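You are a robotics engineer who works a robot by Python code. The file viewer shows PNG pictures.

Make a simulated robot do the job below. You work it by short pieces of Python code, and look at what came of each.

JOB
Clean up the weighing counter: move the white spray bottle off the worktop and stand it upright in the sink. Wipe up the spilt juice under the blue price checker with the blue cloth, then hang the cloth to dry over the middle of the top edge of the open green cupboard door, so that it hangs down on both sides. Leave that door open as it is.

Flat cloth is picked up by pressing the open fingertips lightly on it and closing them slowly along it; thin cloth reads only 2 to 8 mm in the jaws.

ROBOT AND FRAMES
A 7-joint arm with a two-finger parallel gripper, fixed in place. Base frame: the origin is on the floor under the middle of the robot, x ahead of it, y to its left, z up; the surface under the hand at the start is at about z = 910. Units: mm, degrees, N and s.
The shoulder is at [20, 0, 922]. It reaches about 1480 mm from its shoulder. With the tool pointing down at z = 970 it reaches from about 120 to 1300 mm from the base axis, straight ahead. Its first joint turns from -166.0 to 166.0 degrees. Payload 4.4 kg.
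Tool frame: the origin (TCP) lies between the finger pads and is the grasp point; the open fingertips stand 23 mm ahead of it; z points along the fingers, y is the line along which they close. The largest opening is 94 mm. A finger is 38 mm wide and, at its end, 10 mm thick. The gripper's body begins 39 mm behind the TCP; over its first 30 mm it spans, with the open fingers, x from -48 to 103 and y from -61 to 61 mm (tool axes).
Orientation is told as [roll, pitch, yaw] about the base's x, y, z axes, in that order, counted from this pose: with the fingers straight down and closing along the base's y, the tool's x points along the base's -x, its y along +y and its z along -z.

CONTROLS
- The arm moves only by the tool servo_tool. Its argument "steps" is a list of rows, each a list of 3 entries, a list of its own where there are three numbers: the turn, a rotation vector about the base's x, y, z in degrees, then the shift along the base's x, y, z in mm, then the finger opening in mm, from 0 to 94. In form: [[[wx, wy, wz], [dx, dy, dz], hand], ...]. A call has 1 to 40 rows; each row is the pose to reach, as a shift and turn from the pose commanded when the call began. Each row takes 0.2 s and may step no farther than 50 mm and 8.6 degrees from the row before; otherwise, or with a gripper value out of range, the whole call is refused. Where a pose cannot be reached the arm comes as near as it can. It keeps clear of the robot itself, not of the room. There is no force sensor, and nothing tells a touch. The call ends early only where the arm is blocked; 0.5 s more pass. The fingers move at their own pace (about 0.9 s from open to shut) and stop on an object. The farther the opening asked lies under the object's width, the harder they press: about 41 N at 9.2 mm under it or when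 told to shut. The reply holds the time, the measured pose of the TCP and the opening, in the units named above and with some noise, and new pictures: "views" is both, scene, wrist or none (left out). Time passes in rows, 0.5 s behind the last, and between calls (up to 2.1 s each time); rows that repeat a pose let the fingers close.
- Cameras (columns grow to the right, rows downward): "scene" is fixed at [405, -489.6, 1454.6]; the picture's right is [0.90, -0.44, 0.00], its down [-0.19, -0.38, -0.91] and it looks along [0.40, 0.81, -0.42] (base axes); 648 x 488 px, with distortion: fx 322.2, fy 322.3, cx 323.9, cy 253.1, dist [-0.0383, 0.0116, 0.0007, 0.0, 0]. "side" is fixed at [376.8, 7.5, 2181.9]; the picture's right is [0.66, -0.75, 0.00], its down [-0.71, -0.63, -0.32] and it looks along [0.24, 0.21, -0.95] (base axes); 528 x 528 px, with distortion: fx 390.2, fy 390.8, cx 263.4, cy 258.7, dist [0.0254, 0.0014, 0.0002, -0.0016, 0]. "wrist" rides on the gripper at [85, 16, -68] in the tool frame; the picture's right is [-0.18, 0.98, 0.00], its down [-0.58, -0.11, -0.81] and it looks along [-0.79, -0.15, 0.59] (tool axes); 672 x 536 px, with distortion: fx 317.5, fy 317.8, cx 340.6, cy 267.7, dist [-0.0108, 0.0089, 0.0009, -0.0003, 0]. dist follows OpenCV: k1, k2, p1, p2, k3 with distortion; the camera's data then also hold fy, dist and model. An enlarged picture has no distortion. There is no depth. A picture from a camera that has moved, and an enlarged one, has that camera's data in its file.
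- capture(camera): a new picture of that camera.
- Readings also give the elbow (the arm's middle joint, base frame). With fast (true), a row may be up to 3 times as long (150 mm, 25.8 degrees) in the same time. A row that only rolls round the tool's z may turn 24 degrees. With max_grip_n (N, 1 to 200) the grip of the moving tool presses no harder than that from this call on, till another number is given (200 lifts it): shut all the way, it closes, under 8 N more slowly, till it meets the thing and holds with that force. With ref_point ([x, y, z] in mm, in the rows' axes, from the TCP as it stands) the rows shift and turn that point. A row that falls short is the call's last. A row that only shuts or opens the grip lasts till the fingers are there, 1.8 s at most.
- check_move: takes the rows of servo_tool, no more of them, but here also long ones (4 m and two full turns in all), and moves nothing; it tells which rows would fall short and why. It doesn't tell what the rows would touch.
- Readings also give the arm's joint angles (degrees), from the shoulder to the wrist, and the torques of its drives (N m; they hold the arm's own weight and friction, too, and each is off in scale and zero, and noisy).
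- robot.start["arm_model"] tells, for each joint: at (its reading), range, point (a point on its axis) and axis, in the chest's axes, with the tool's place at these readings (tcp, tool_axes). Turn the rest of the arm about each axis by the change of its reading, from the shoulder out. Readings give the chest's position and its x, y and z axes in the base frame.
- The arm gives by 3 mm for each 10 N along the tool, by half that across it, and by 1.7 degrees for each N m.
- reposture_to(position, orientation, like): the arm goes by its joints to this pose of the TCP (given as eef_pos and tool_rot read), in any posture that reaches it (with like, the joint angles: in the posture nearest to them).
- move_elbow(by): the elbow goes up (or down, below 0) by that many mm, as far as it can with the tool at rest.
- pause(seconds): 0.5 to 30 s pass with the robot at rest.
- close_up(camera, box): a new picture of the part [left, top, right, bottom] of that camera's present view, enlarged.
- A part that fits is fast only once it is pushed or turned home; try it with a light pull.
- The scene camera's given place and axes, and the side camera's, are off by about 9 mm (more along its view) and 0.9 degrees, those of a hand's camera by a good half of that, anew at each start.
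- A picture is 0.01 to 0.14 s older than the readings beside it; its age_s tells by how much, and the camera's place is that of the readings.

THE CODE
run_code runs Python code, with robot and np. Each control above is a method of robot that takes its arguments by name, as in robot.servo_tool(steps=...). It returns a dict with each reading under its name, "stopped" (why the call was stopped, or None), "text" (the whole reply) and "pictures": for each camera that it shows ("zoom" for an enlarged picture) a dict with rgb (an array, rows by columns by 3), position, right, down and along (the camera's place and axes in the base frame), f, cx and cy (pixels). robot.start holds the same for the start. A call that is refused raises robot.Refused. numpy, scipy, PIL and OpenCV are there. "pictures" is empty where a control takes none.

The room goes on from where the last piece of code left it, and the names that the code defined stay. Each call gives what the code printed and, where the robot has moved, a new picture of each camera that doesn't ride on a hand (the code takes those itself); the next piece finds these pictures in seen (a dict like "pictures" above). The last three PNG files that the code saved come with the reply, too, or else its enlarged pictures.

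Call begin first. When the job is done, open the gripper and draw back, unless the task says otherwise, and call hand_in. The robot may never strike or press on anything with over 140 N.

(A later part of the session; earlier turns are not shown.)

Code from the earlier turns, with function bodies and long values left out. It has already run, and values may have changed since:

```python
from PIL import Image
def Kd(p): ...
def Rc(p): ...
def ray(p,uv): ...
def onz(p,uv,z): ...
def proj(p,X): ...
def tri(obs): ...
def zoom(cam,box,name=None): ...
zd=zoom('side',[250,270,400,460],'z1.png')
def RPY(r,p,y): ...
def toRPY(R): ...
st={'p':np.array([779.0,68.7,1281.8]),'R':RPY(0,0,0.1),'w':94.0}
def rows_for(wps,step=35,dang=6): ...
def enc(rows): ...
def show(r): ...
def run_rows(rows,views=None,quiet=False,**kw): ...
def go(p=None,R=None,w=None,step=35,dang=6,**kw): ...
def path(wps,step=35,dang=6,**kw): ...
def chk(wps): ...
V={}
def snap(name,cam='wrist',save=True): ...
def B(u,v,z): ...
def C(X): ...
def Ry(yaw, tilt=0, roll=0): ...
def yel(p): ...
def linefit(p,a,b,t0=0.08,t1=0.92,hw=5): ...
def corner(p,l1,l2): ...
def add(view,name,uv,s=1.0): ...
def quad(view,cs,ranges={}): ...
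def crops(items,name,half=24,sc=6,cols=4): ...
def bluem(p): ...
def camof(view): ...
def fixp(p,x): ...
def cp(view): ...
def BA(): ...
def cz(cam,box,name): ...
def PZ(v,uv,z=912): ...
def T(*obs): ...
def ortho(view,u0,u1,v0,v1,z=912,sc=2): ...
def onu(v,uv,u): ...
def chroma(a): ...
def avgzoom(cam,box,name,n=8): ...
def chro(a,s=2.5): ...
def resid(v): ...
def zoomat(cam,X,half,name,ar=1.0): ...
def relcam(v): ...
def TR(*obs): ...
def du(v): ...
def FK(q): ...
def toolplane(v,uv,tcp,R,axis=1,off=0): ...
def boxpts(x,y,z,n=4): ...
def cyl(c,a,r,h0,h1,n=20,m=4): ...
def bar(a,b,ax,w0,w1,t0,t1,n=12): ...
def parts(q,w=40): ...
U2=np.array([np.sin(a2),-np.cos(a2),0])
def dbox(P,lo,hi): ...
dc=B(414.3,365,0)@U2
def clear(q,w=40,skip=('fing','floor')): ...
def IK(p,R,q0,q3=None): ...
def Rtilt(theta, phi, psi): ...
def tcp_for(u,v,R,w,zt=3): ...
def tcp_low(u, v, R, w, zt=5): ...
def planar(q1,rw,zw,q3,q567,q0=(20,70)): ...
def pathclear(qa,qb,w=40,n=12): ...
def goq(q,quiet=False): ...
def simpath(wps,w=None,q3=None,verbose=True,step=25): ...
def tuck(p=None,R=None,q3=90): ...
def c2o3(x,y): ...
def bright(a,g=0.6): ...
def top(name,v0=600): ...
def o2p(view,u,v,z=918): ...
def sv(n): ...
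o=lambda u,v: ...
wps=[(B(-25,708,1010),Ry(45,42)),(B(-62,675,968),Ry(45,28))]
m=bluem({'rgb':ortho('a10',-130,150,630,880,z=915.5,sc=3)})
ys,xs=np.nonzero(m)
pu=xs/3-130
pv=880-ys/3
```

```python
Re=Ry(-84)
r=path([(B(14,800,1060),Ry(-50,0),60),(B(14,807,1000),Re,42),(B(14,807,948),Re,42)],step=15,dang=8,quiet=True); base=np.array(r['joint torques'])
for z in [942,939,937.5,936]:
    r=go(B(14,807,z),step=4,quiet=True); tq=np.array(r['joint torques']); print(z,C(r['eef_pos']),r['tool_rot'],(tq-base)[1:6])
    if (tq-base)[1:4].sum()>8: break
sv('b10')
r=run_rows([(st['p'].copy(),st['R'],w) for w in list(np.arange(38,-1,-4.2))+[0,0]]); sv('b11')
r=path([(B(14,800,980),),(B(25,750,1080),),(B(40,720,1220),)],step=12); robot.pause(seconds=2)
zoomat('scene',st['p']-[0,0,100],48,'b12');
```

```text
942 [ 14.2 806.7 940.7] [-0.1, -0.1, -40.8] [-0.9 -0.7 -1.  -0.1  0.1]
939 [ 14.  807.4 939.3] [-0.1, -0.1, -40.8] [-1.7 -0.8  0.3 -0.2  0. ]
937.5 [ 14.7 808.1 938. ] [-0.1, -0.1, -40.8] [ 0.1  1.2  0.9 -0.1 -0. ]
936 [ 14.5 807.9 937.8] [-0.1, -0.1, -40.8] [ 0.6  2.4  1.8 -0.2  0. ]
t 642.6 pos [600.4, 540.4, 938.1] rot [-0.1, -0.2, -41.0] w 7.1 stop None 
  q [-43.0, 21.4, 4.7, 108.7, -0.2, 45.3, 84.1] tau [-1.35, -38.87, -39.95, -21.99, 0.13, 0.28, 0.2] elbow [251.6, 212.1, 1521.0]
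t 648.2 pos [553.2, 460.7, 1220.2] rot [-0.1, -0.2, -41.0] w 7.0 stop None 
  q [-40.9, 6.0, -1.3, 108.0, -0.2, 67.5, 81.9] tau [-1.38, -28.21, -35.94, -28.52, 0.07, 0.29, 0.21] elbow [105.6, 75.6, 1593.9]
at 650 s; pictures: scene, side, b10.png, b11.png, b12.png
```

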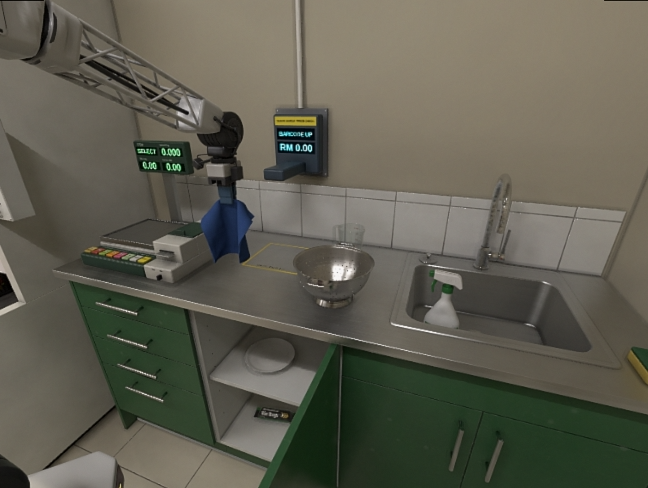

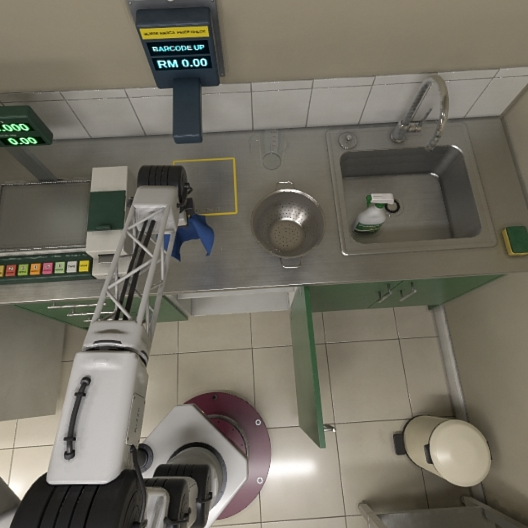

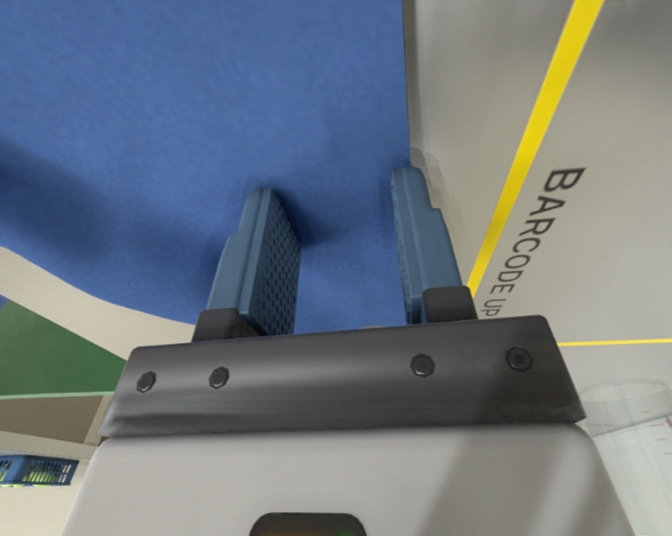

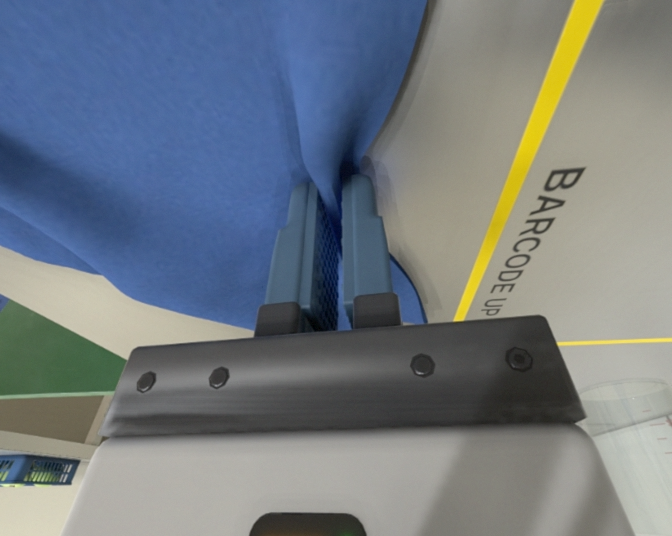

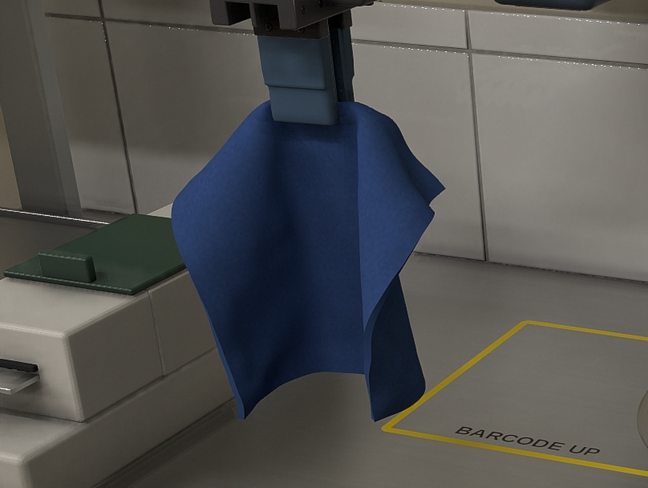

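```python
r=path([(B(200,520,1250),Ry(-40)),(B(414,365,1250),Ry(-60))],step=18,dang=7); robot.pause(seconds=1)
ims=[]
for y in [-60,0,30,90]:
    r=go(B(414,365,1250),Ry(y),step=15,dang=7,quiet=True); robot.pause(seconds=1.5)
    z=zoomat('scene',st['p']-[0,0,100],85,'cc%d'%y); ims.append(bright(z['rgb'][:,150:498],.8))
print(r['width'],r['joint angles'])
Image.fromarray(np.hstack(ims)).save('c.png')
```

```text
t 658.9 pos [549.0, -54.1, 1249.3] rot [0.1, 0.3, -17.0] w 7.0 stop None 
  q [5.9, -10.8, 1.4, 119.5, 0.3, 70.0, 10.9] tau [-2.09, -15.79, -28.83, -28.24, 0.13, 0.26, 0.19] elbow [-49.7, 7.9, 1595.6]
5.3 [5.8, -12.0, 3.7, 118.3, -0.1, 70.0, -138.6]
at 673 s; pictures: scene, side, cc30.png, cc90.png, c.png
```

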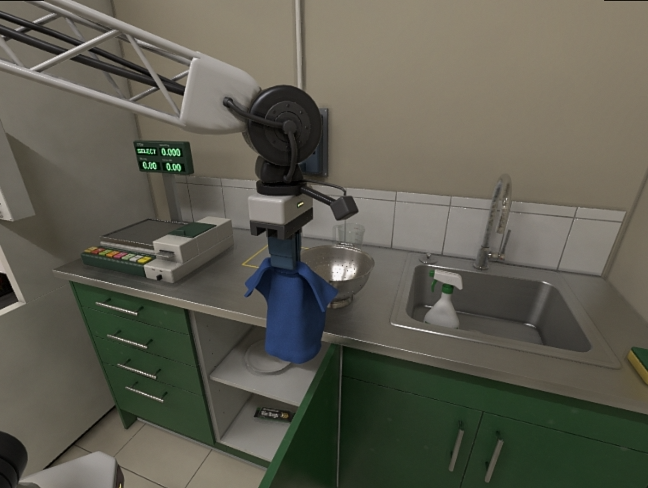

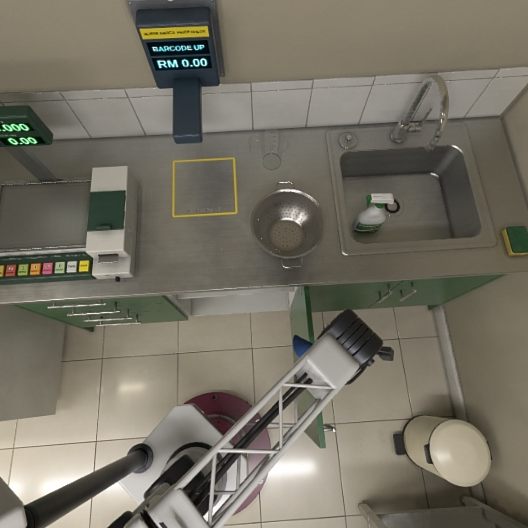

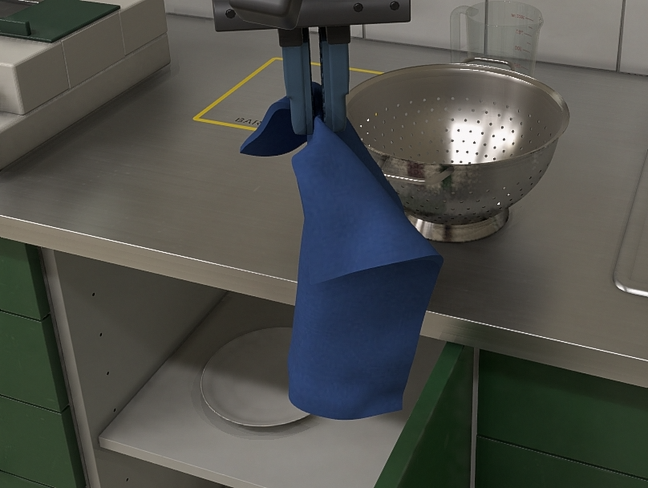

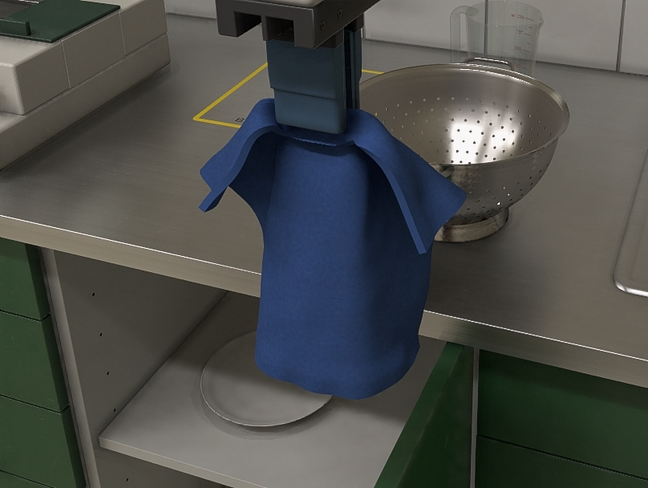

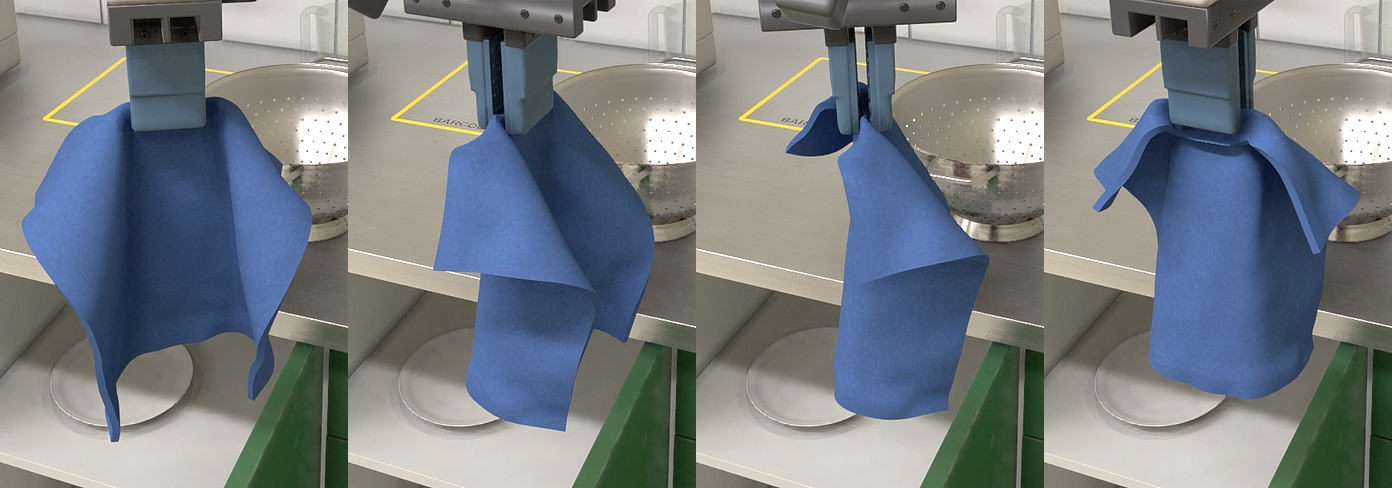

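```python
r=go(B(440,365,1200),Ry(2),step=15,dang=7,quiet=True)
r=tuck(q3=35)
def Rr(b): return Rtilt(b,1.9,-90)
print(np.abs(Rr(0)-Ry(1.9)).max())
vd=365
def tipw(du_,z,b,v=None):
    # fingertip du_ mm right of the door's centre plane, at height z, tool rolled b
    R=Rr(b); v=vd if v is None else v
    return (B(du(v),v,z)+U2*du_-R[:,2]*23,R)
def arc(a,b,L=62): return tipw(8.3-L*np.sin(np.radians(a)),879+L*np.cos(np.radians(a)),b)
chk([tipw(40,1100,0),tipw(40,941,0),arc(0,0),arc(30,30),arc(60,60),arc(85,80)])
r=path([tipw(50,1100,0),tipw(50,943,0),tipw(14,941,0)],step=12); zoomat('scene',B(420,365,870),75,'d10')
r=path([arc(20,25),arc(45,50)],step=6,dang=4); zoomat('scene',B(410,365,870),75,'d11'); sv('d11w')
```

```text
t 679.8 pos [567.7, -74.1, 1200.8] rot [0.3, -0.3, 45.0] w 5.0 stop None 
  q [7.7, -25.4, 33.7, 102.7, 0.3, 69.1, -52.9] tau [-1.32, -14.59, -39.88, -29.57, 0.18, 0.24, 0.33] elbow [-28.9, 5.6, 1556.0]
[(299, 'fing', 'door'), (347, 'fing', 'top'), (361, 'body', 'door'), (365, 'fing', 'handle'), (383, 'body', 'top')]
0.0
every row is in reach
t 685.3 pos [560.1, -63.4, 963.8] rot [0.2, -0.3, 45.0] w 5.4 stop None 
  q [6.8, -22.1, 45.3, 109.4, 0.4, 47.5, -52.1] tau [-1.24, -16.59, -41.41, -24.01, 0.26, 0.31, 0.27] elbow [69.1, -5.7, 1525.0]
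t 688.7 pos [512.7, -16.6, 937.5] rot [-50.0, 0.1, 44.9] w 5.4 stop None 
  q [-11.4, -51.3, 72.8, 110.1, -72.6, 42.1, 21.3] tau [-1.66, -6.27, -42.64, -24.88, -0.39, 0.4, 0.15] elbow [-70.0, -18.5, 1429.3]
at 689 s; pictures: scene, side, d10.png, d11.png, d11w.png
```

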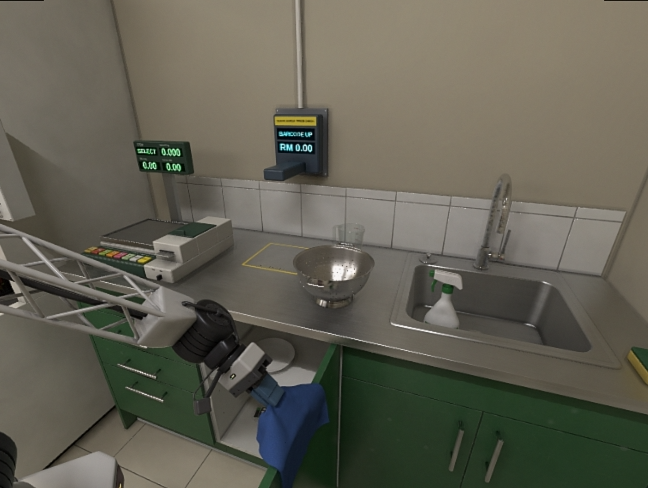

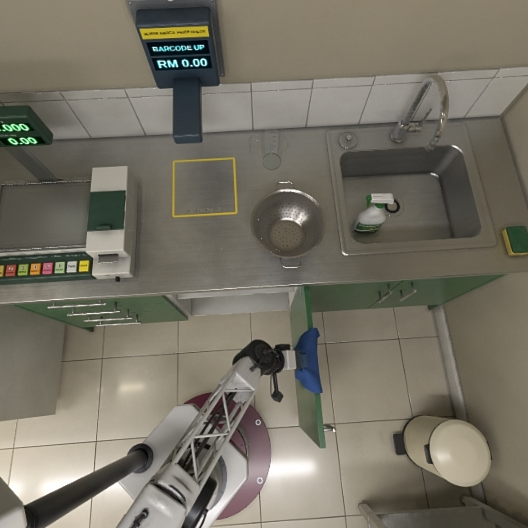

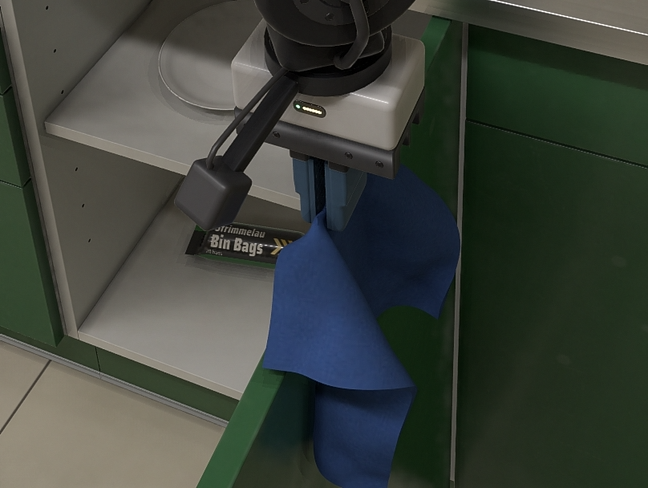

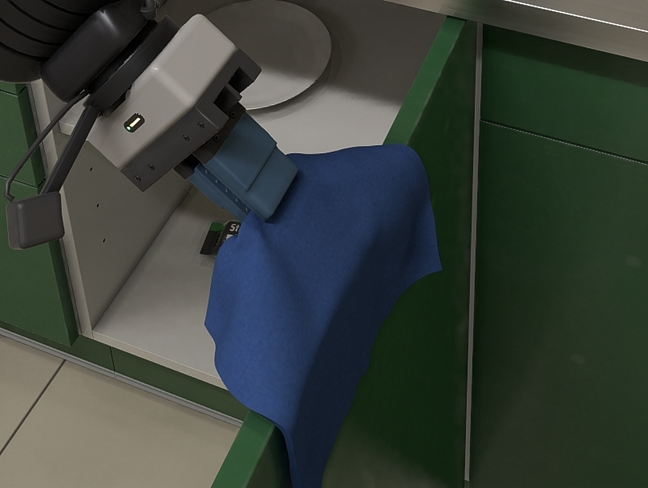

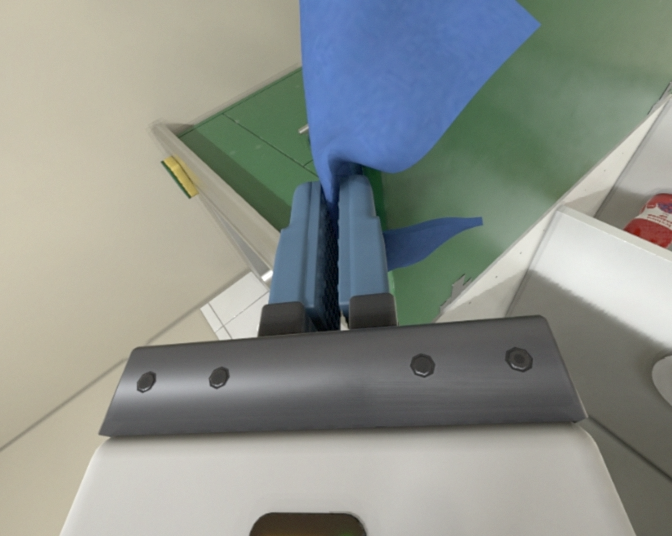

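```python
def ondoor(v,uv,off):
    o,d=ray(cp(v),uv); t=(dc+off-o@U2)/(d@U2); X=o+t*d; return np.array([C(X)[1],X[2]-877])
print('far corner',ondoor('d11',(441,270),14),'mid',ondoor('d11',(374,335),12))
r=path([arc(75,68)],step=5,dang=3); print(clear(r['joint angles'],6)[:3]); zoomat('scene',B(420,340,850),75,'d12'); sv('d12w'); zoomat('side',B(414,365,860),45,'d12s');
```

```text
far corner [ 542.5 -206. ] mid [399.5 -97.6]
t 691.2 pos [497.6, -0.8, 903.5] rot [-67.9, 0.1, 44.8] w 5.4 stop None 
  q [-17.5, -58.5, 85.0, 108.8, -92.5, 55.5, 40.5] tau [-1.88, -3.77, -42.99, -24.51, -0.74, 1.12, 0.11] elbow [-70.0, -28.2, 1382.5]
[(47, 'fing', 'door'), (110, 'body', 'door'), (132, 'cam', 'door')]
at 691 s; pictures: scene, side, d12.png, d12w.png, d12s.png
```

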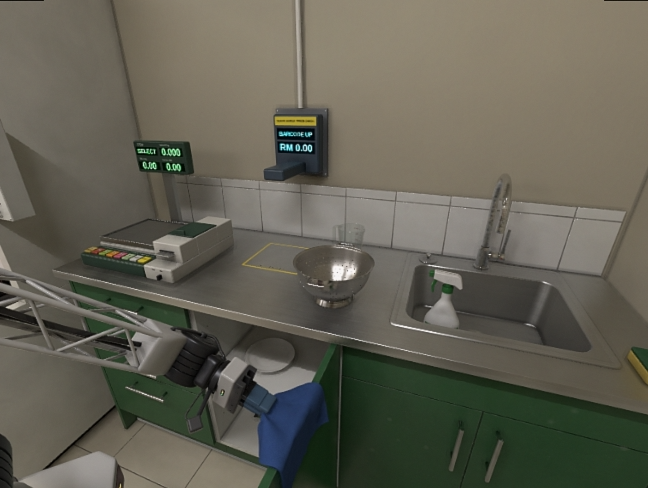

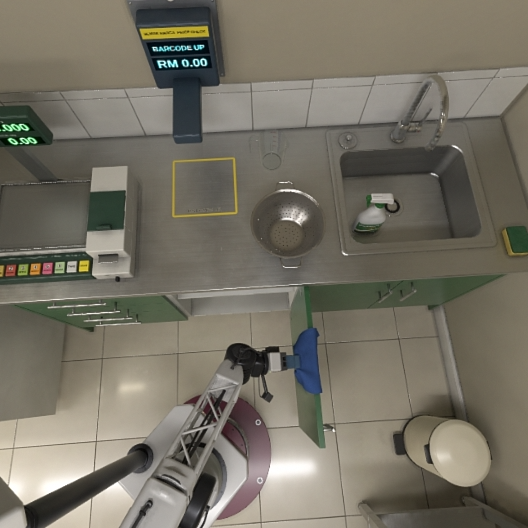

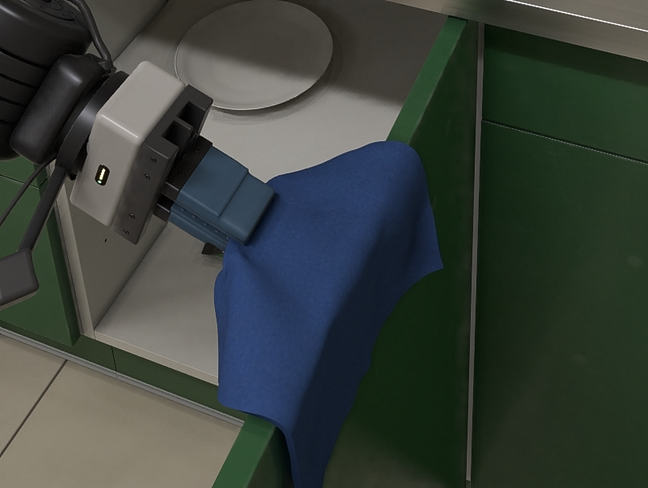

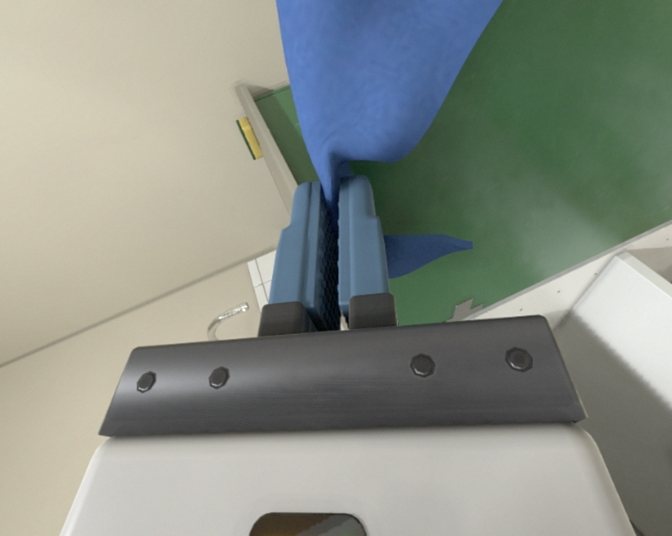

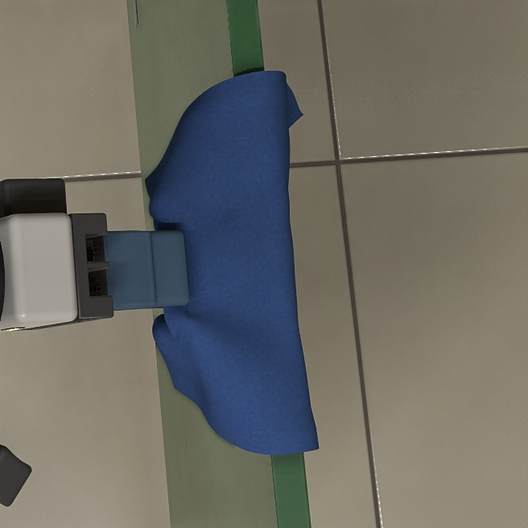

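```python
X,e=T(('d12',(443,268)),('d12s',(302,114))); print('far outer corner',X,e,'off door',X[0]-du(X[1]))
for off in (10,14,20): print(off,[ondoor('d12',uv,off) for uv in [(410,290),(385,320),(372,355),(350,420),(325,480)]])
print('ends',PZ('d12s',(255,71),884),PZ('d12s',(290,454),884))
print('inner far corner',T(('d12w',(472,244)),('d12s',(146,181))))
print('door',[PZ('d12s',uv,877) for uv in [(227,3),(258,3),(277,525),(309,525)]])
# side edge positions in the scene view
print('top right edge check',[ondoor('d12',uv,8.3) for uv in [(447,50),(418,120),(270,440),(250,480)]])
```

```text
far outer corner [452.7 457.3 789.4] [0.6, 0.6] off door 41.45119468395973
10 [array([ 473. , -145.6]), array([ 421.5, -112.2]), array([ 396.6, -115.6]), array([ 357. , -126.4]), array([ 317. , -125.1])]
14 [array([ 462.4, -130.4]), array([412. , -97.7]), array([ 387.6, -101.1]), array([ 348.9, -111.6]), array([ 309.8, -110.4])]
20 [array([ 446.6, -107.6]), array([397.9, -76. ]), array([374.3, -79.3]), array([336.8, -89.5]), array([298.9, -88.2])]
ends [413.6 469.8 884. ] [417.8 266.5 884. ]
inner far corner (array([353.2, 416.5, 831.8]), [0.1, 0.1])
door [array([401.4, 509.7, 877. ]), array([419. , 509.2, 877. ]), array([409.1, 231. , 877. ]), array([426.1, 230.5, 877. ])]
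top right edge check [array([564.6,  14.1]), array([497. ,   5.4]), array([262. ,   1.5]), array([239.9,   3.3])]
at 691 s; pictures: none, as the robot has not moved
```

```python
wps=[tipw(-53,880,76),tipw(-50,862,82),tipw(-46,851,84)]
chk(wps)
r=path(wps,step=4,dang=3); print(clear(r['joint angles'],6)[:3]); zoomat('scene',B(420,340,850),75,'d13'); sv('d13w'); zoomat('side',B(414,365,860),45,'d13s');
```

```text
every row is in reach
t 694.7 pos [500.7, -6.5, 851.7] rot [-84.0, 0.1, 44.9] w 5.4 stop None 
  q [-18.4, -43.9, 84.8, 109.4, -110.6, 71.9, 62.1] tau [-0.97, -8.79, -42.1, -18.42, -0.63, 1.66, 0.2] elbow [43.3, 8.9, 1389.9]
[(36, 'fing', 'door'), (97, 'body', 'door'), (122, 'cam', 'door')]
at 695 s; pictures: scene, side, d13.png, d13w.png, d13s.png
```

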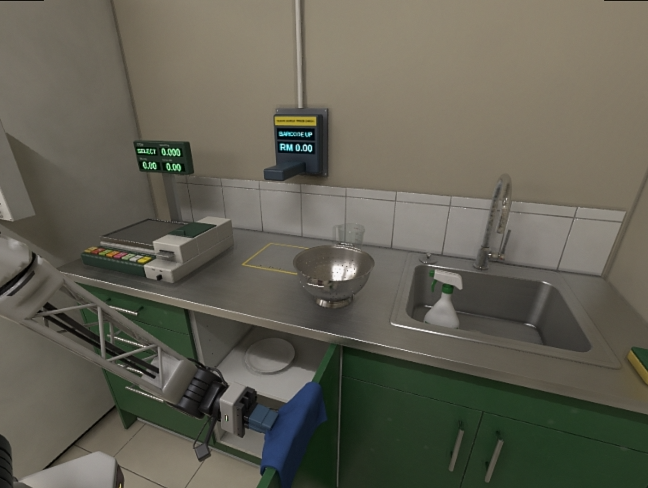

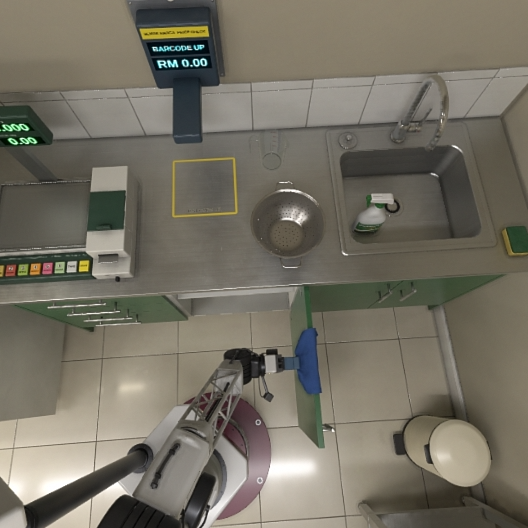

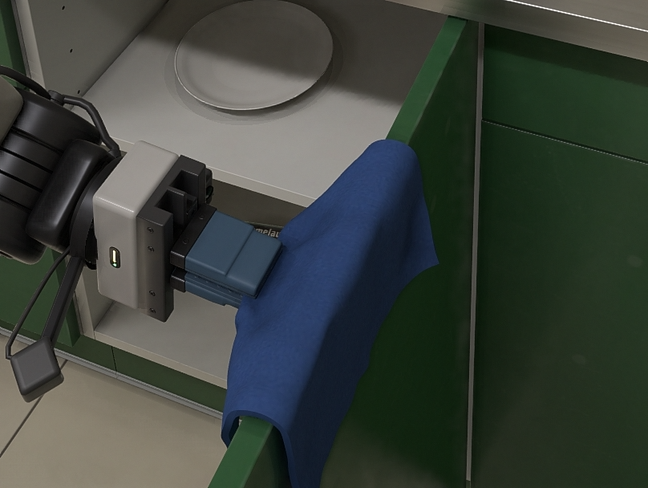

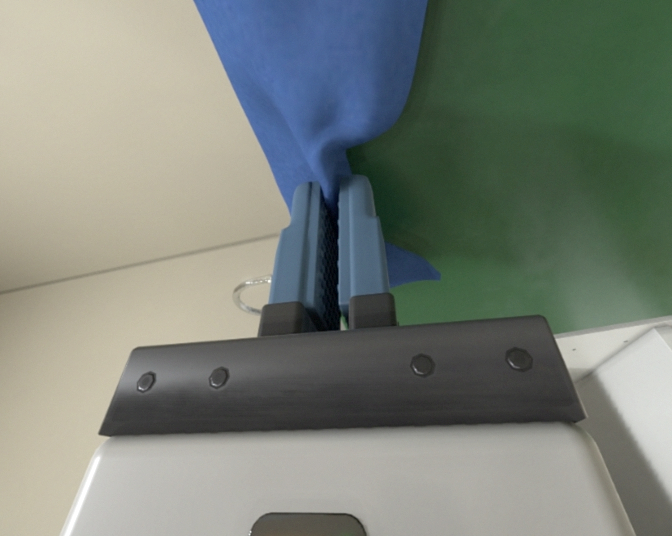

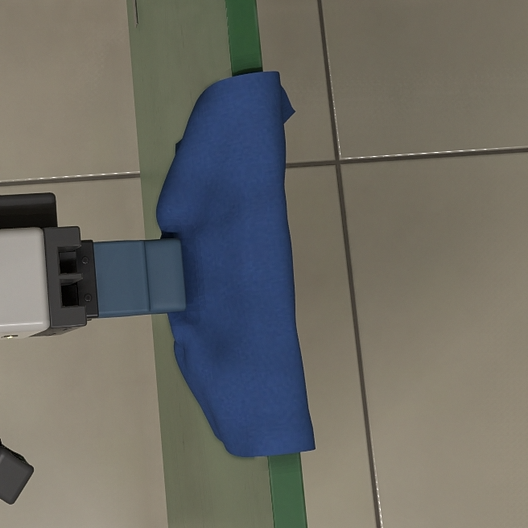

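```python
X,e=T(('d13',(439,263)),('d13s',(295,111))); print('far outer corner',X,e)
ims=[]
for w in [14,28,50,80]:
    r=run_rows([(st['p'].copy(),st['R'],w)],quiet=True); 
    z=zoomat('scene',B(420,340,850),75,'e%d'%w); ims.append(bright(z['rgb'][:,130:478],.85)); print(w,r['width'])
Image.fromarray(np.hstack(ims)).save('c.png'); sv('e10w'); zoomat('side',B(414,365,860),45,'e10s');
```

```text
far outer corner [448.6 459.2 790.4] [0.8, 0.8]
14 14.0
28 27.9
50 50.1
80 79.9
at 699 s; pictures: scene, side, c.png, e10w.png, e10s.png
```

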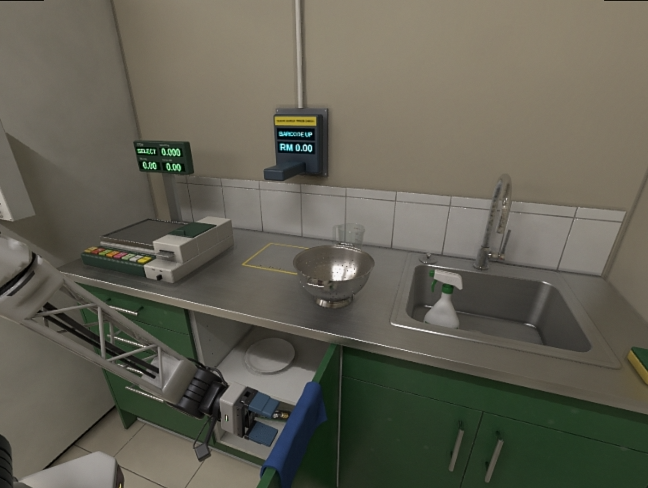

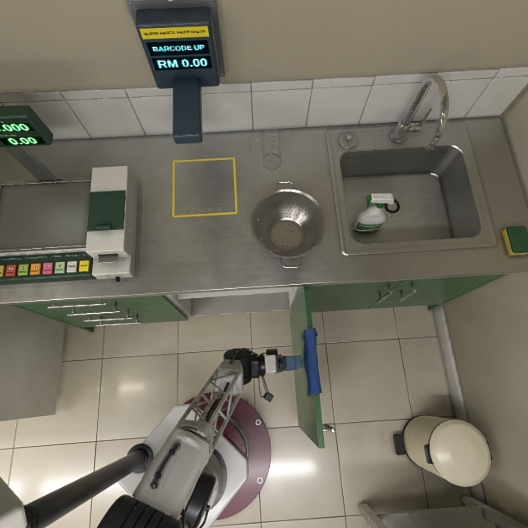

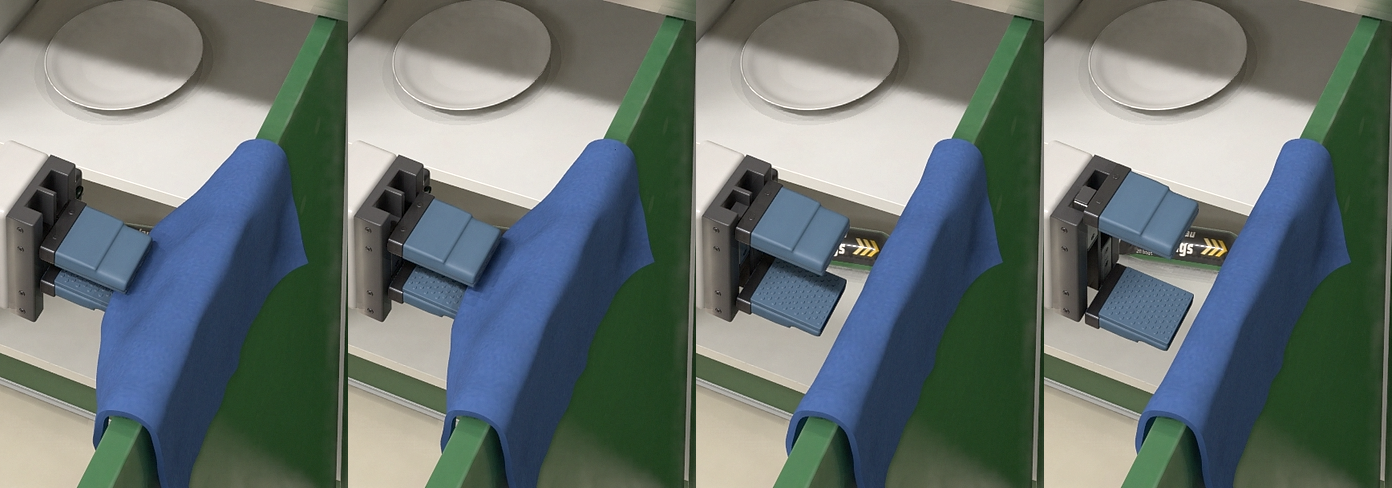

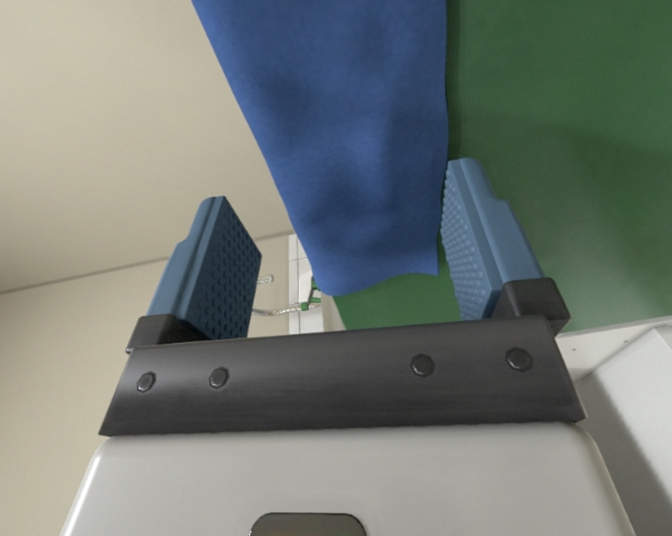

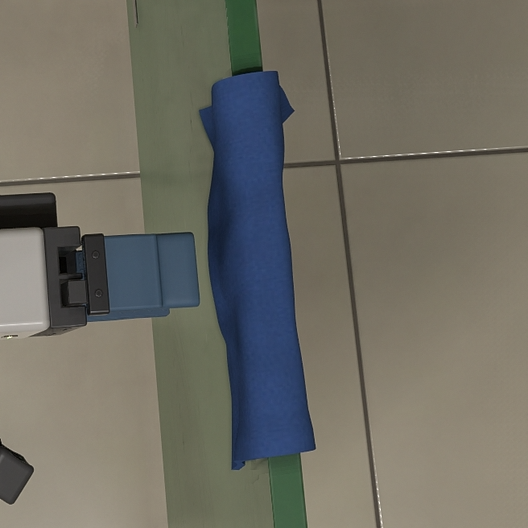

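```python
print('inner far corner',T(('e10w',(438,275)),('e10s',(200,110))))
wps=[tipw(-70,860,82,375),tipw(-85,960,65,390),(B(250,400,1080),Ry(-30,5),94),(B(220,370,1050),Ry(-88,0),94)]
chk(wps)
r=path(wps,step=15,dang=6); sv('f10w')
z0=zoomat('scene',B(420,340,850),75,'f10')
robot.pause(seconds=30)
z1=zoomat('scene',B(420,340,850),75,'f11'); zoomat('side',B(414,365,860),45,'f11s'); snap('f11w',save=False)
print('blue px',bluem(z0).sum(),bluem(z1).sum(),(bluem(z0)^bluem(z1)).sum())
Image.fromarray(bright(V['f11w']['rgb'],.8)).save('c.png')
```

```text
inner far corner (array([388.9, 461. , 797.9]), [1.7, 1.7])
every row is in reach
t 706.0 pos [421.3, 90.2, 1050.5] rot [-0.2, 0.1, -45.3] w 93.9 stop None 
  q [-12.9, -37.5, 40.6, 119.8, -0.2, 57.2, 58.3] tau [-0.76, -5.0, -34.05, -27.21, 0.28, 0.39, 0.11] elbow [-115.0, -33.1, 1526.3]
blue px 14543 14552 195
at 736 s; pictures: scene, side, f11.png, f11s.png, c.png
```

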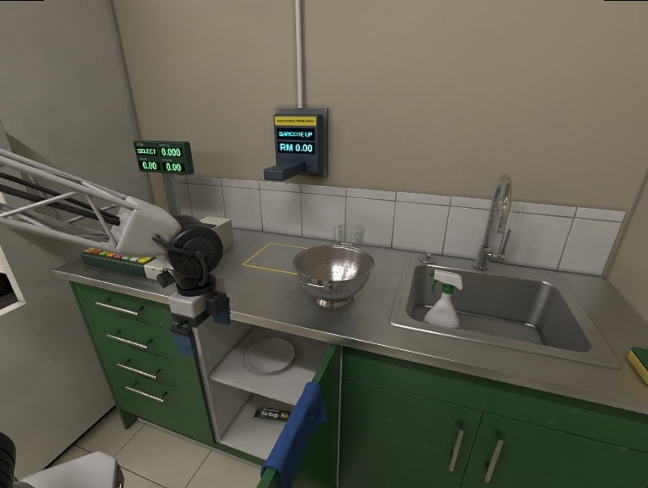

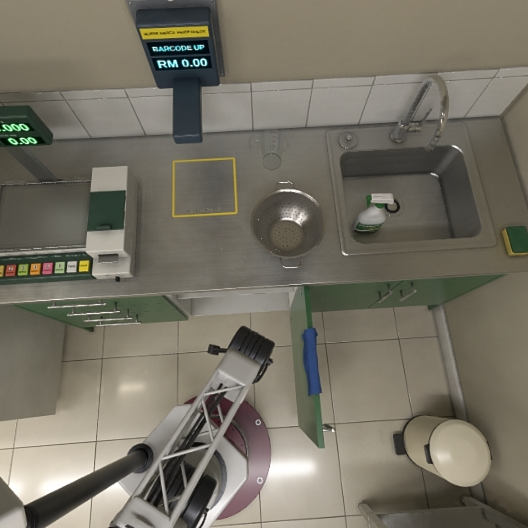

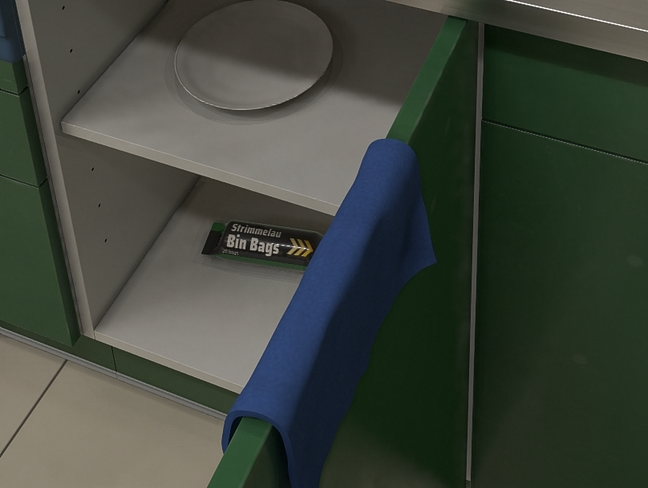

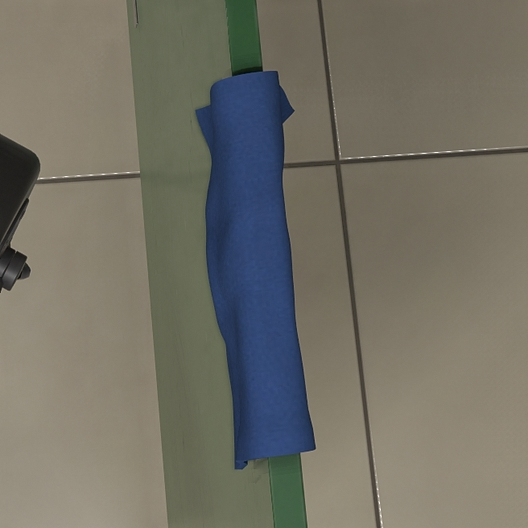

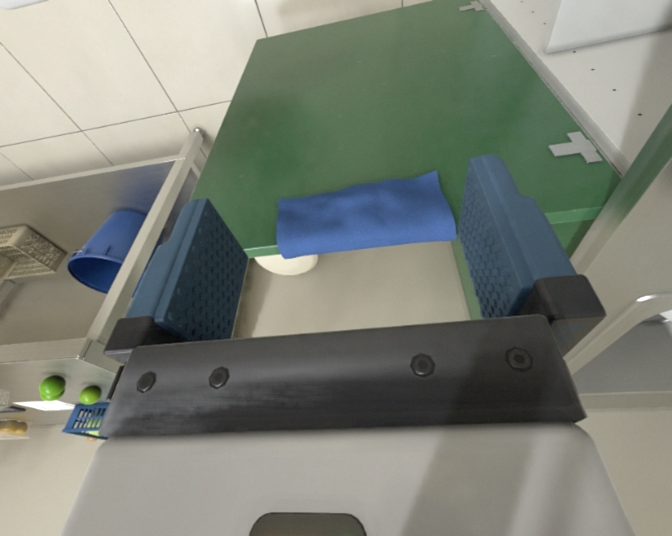

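```python
print('inner hem',[ondoor('f11w',uv,-16) for uv in [(279,199),(350,186),(437,172)]])
r=path([(B(120,520,1200),Ry(-30,-10)),(B(40,700,1200),Ry(0,-12))],step=25,dang=7); snap('g10',save=False)
r=path([(B(60,500,1280),Ry(0,0))],step=25,dang=7)
a=zoom('side',[150,80,390,300]); V['g11']=a
b=zoom('scene',[330,190,620,400]); d=zoom('side',[250,270,400,460]); V['g12']=d
Image.fromarray(np.hstack([a['rgb'],d['rgb']])).save('c.png'); Image.fromarray(b['rgb']).save('c2.png')
Image.fromarray(bright(V['g10']['rgb'],.85)).save('c3.png')
def edge(z,row):
    g=z['rgb'][row].astype(int); m=(g[:,1]-g[:,0]>25)&(g[:,1]-g[:,2]>15); return np.nonzero(m)[0].max()
print('door free end px',edge(zd,485),edge(d,485),PZ('zd',(edge(zd,485),485),877),PZ('g12',(edge(d,485),485),877))
```

```text
inner hem [array([260.2, -73.9]), array([355.1, -79. ]), array([464.1, -81.5])]
t 740.0 pos [538.4, 448.1, 1198.2] rot [-0.2, 11.7, 43.0] w 93.9 stop None 
  q [-41.0, -8.5, 30.6, 89.1, -0.6, 80.6, -2.0] tau [-1.24, -27.64, -45.2, -28.33, 0.27, 0.62, 0.3] elbow [113.8, 81.0, 1553.6]
t 742.2 pos [407.8, 296.5, 1277.5] rot [0.1, -0.1, 43.1] w 93.9 stop None 
  q [-37.4, -30.4, 28.9, 105.0, 0.1, 76.4, -5.8] tau [-1.57, -7.17, -34.12, -29.17, 0.0, 0.28, 0.26] elbow [-85.8, -78.0, 1553.1]
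Traceback (most recent call last):
  File "code102", line 11, in <module>
    print('door free end px',edge(zd,485),edge(d,485),PZ('zd',(edge(zd,485),485),877),PZ('g12',(edge(d,485),485),877))
                             ~~~~^^^^^^^^
  File "code102", line 10, in edge
    g=z['rgb'][row].astype(int); m=(g[:,1]-g[:,0]>25)&(g[:,1]-g[:,2]>15); return np.nonzero(m)[0].max()
                                                                                 ~~~~~~~~~~~~~~~~~~~~^^
ValueError: zero-size array to reduction operation maximum which has no identity
at 742 s; pictures: scene, side, c.png, c2.png, c3.png
```

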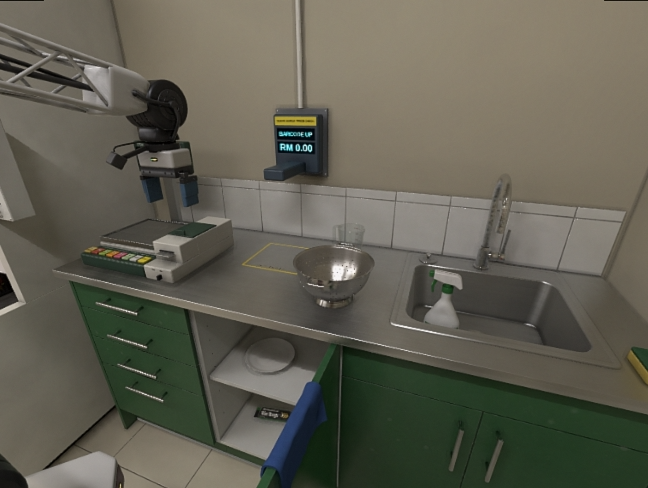

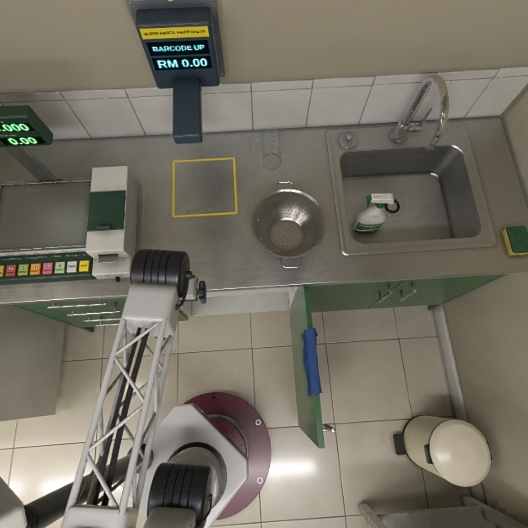

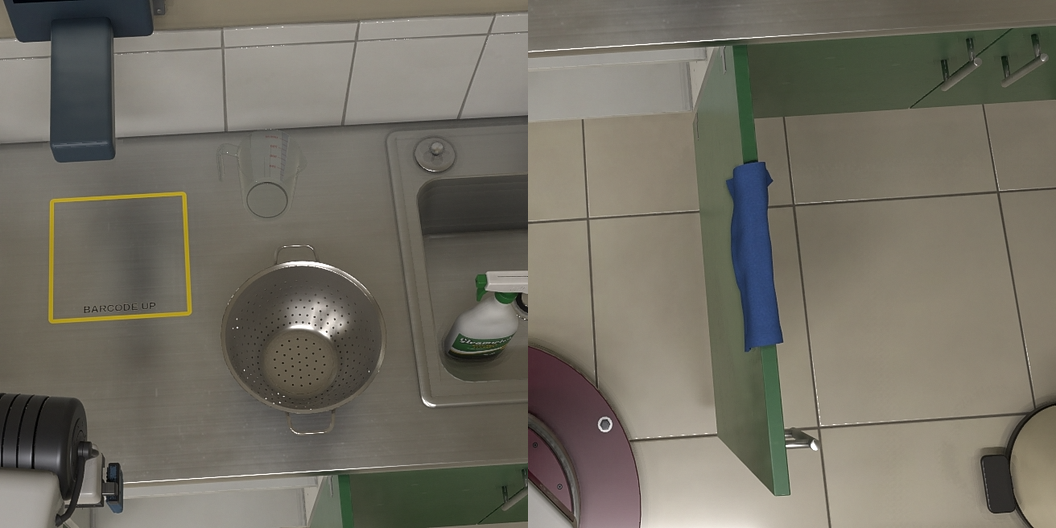

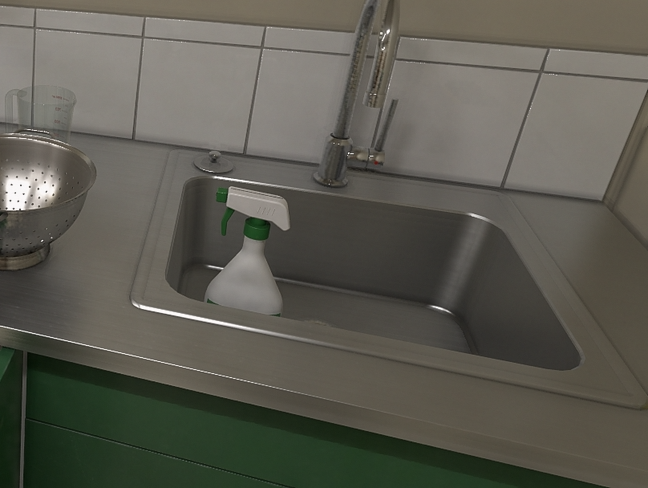

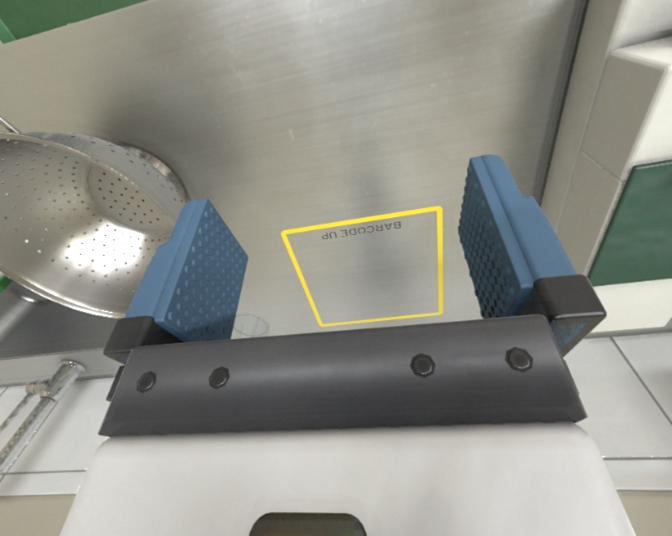

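Request:
hand_in()

```text
Handed in.
```

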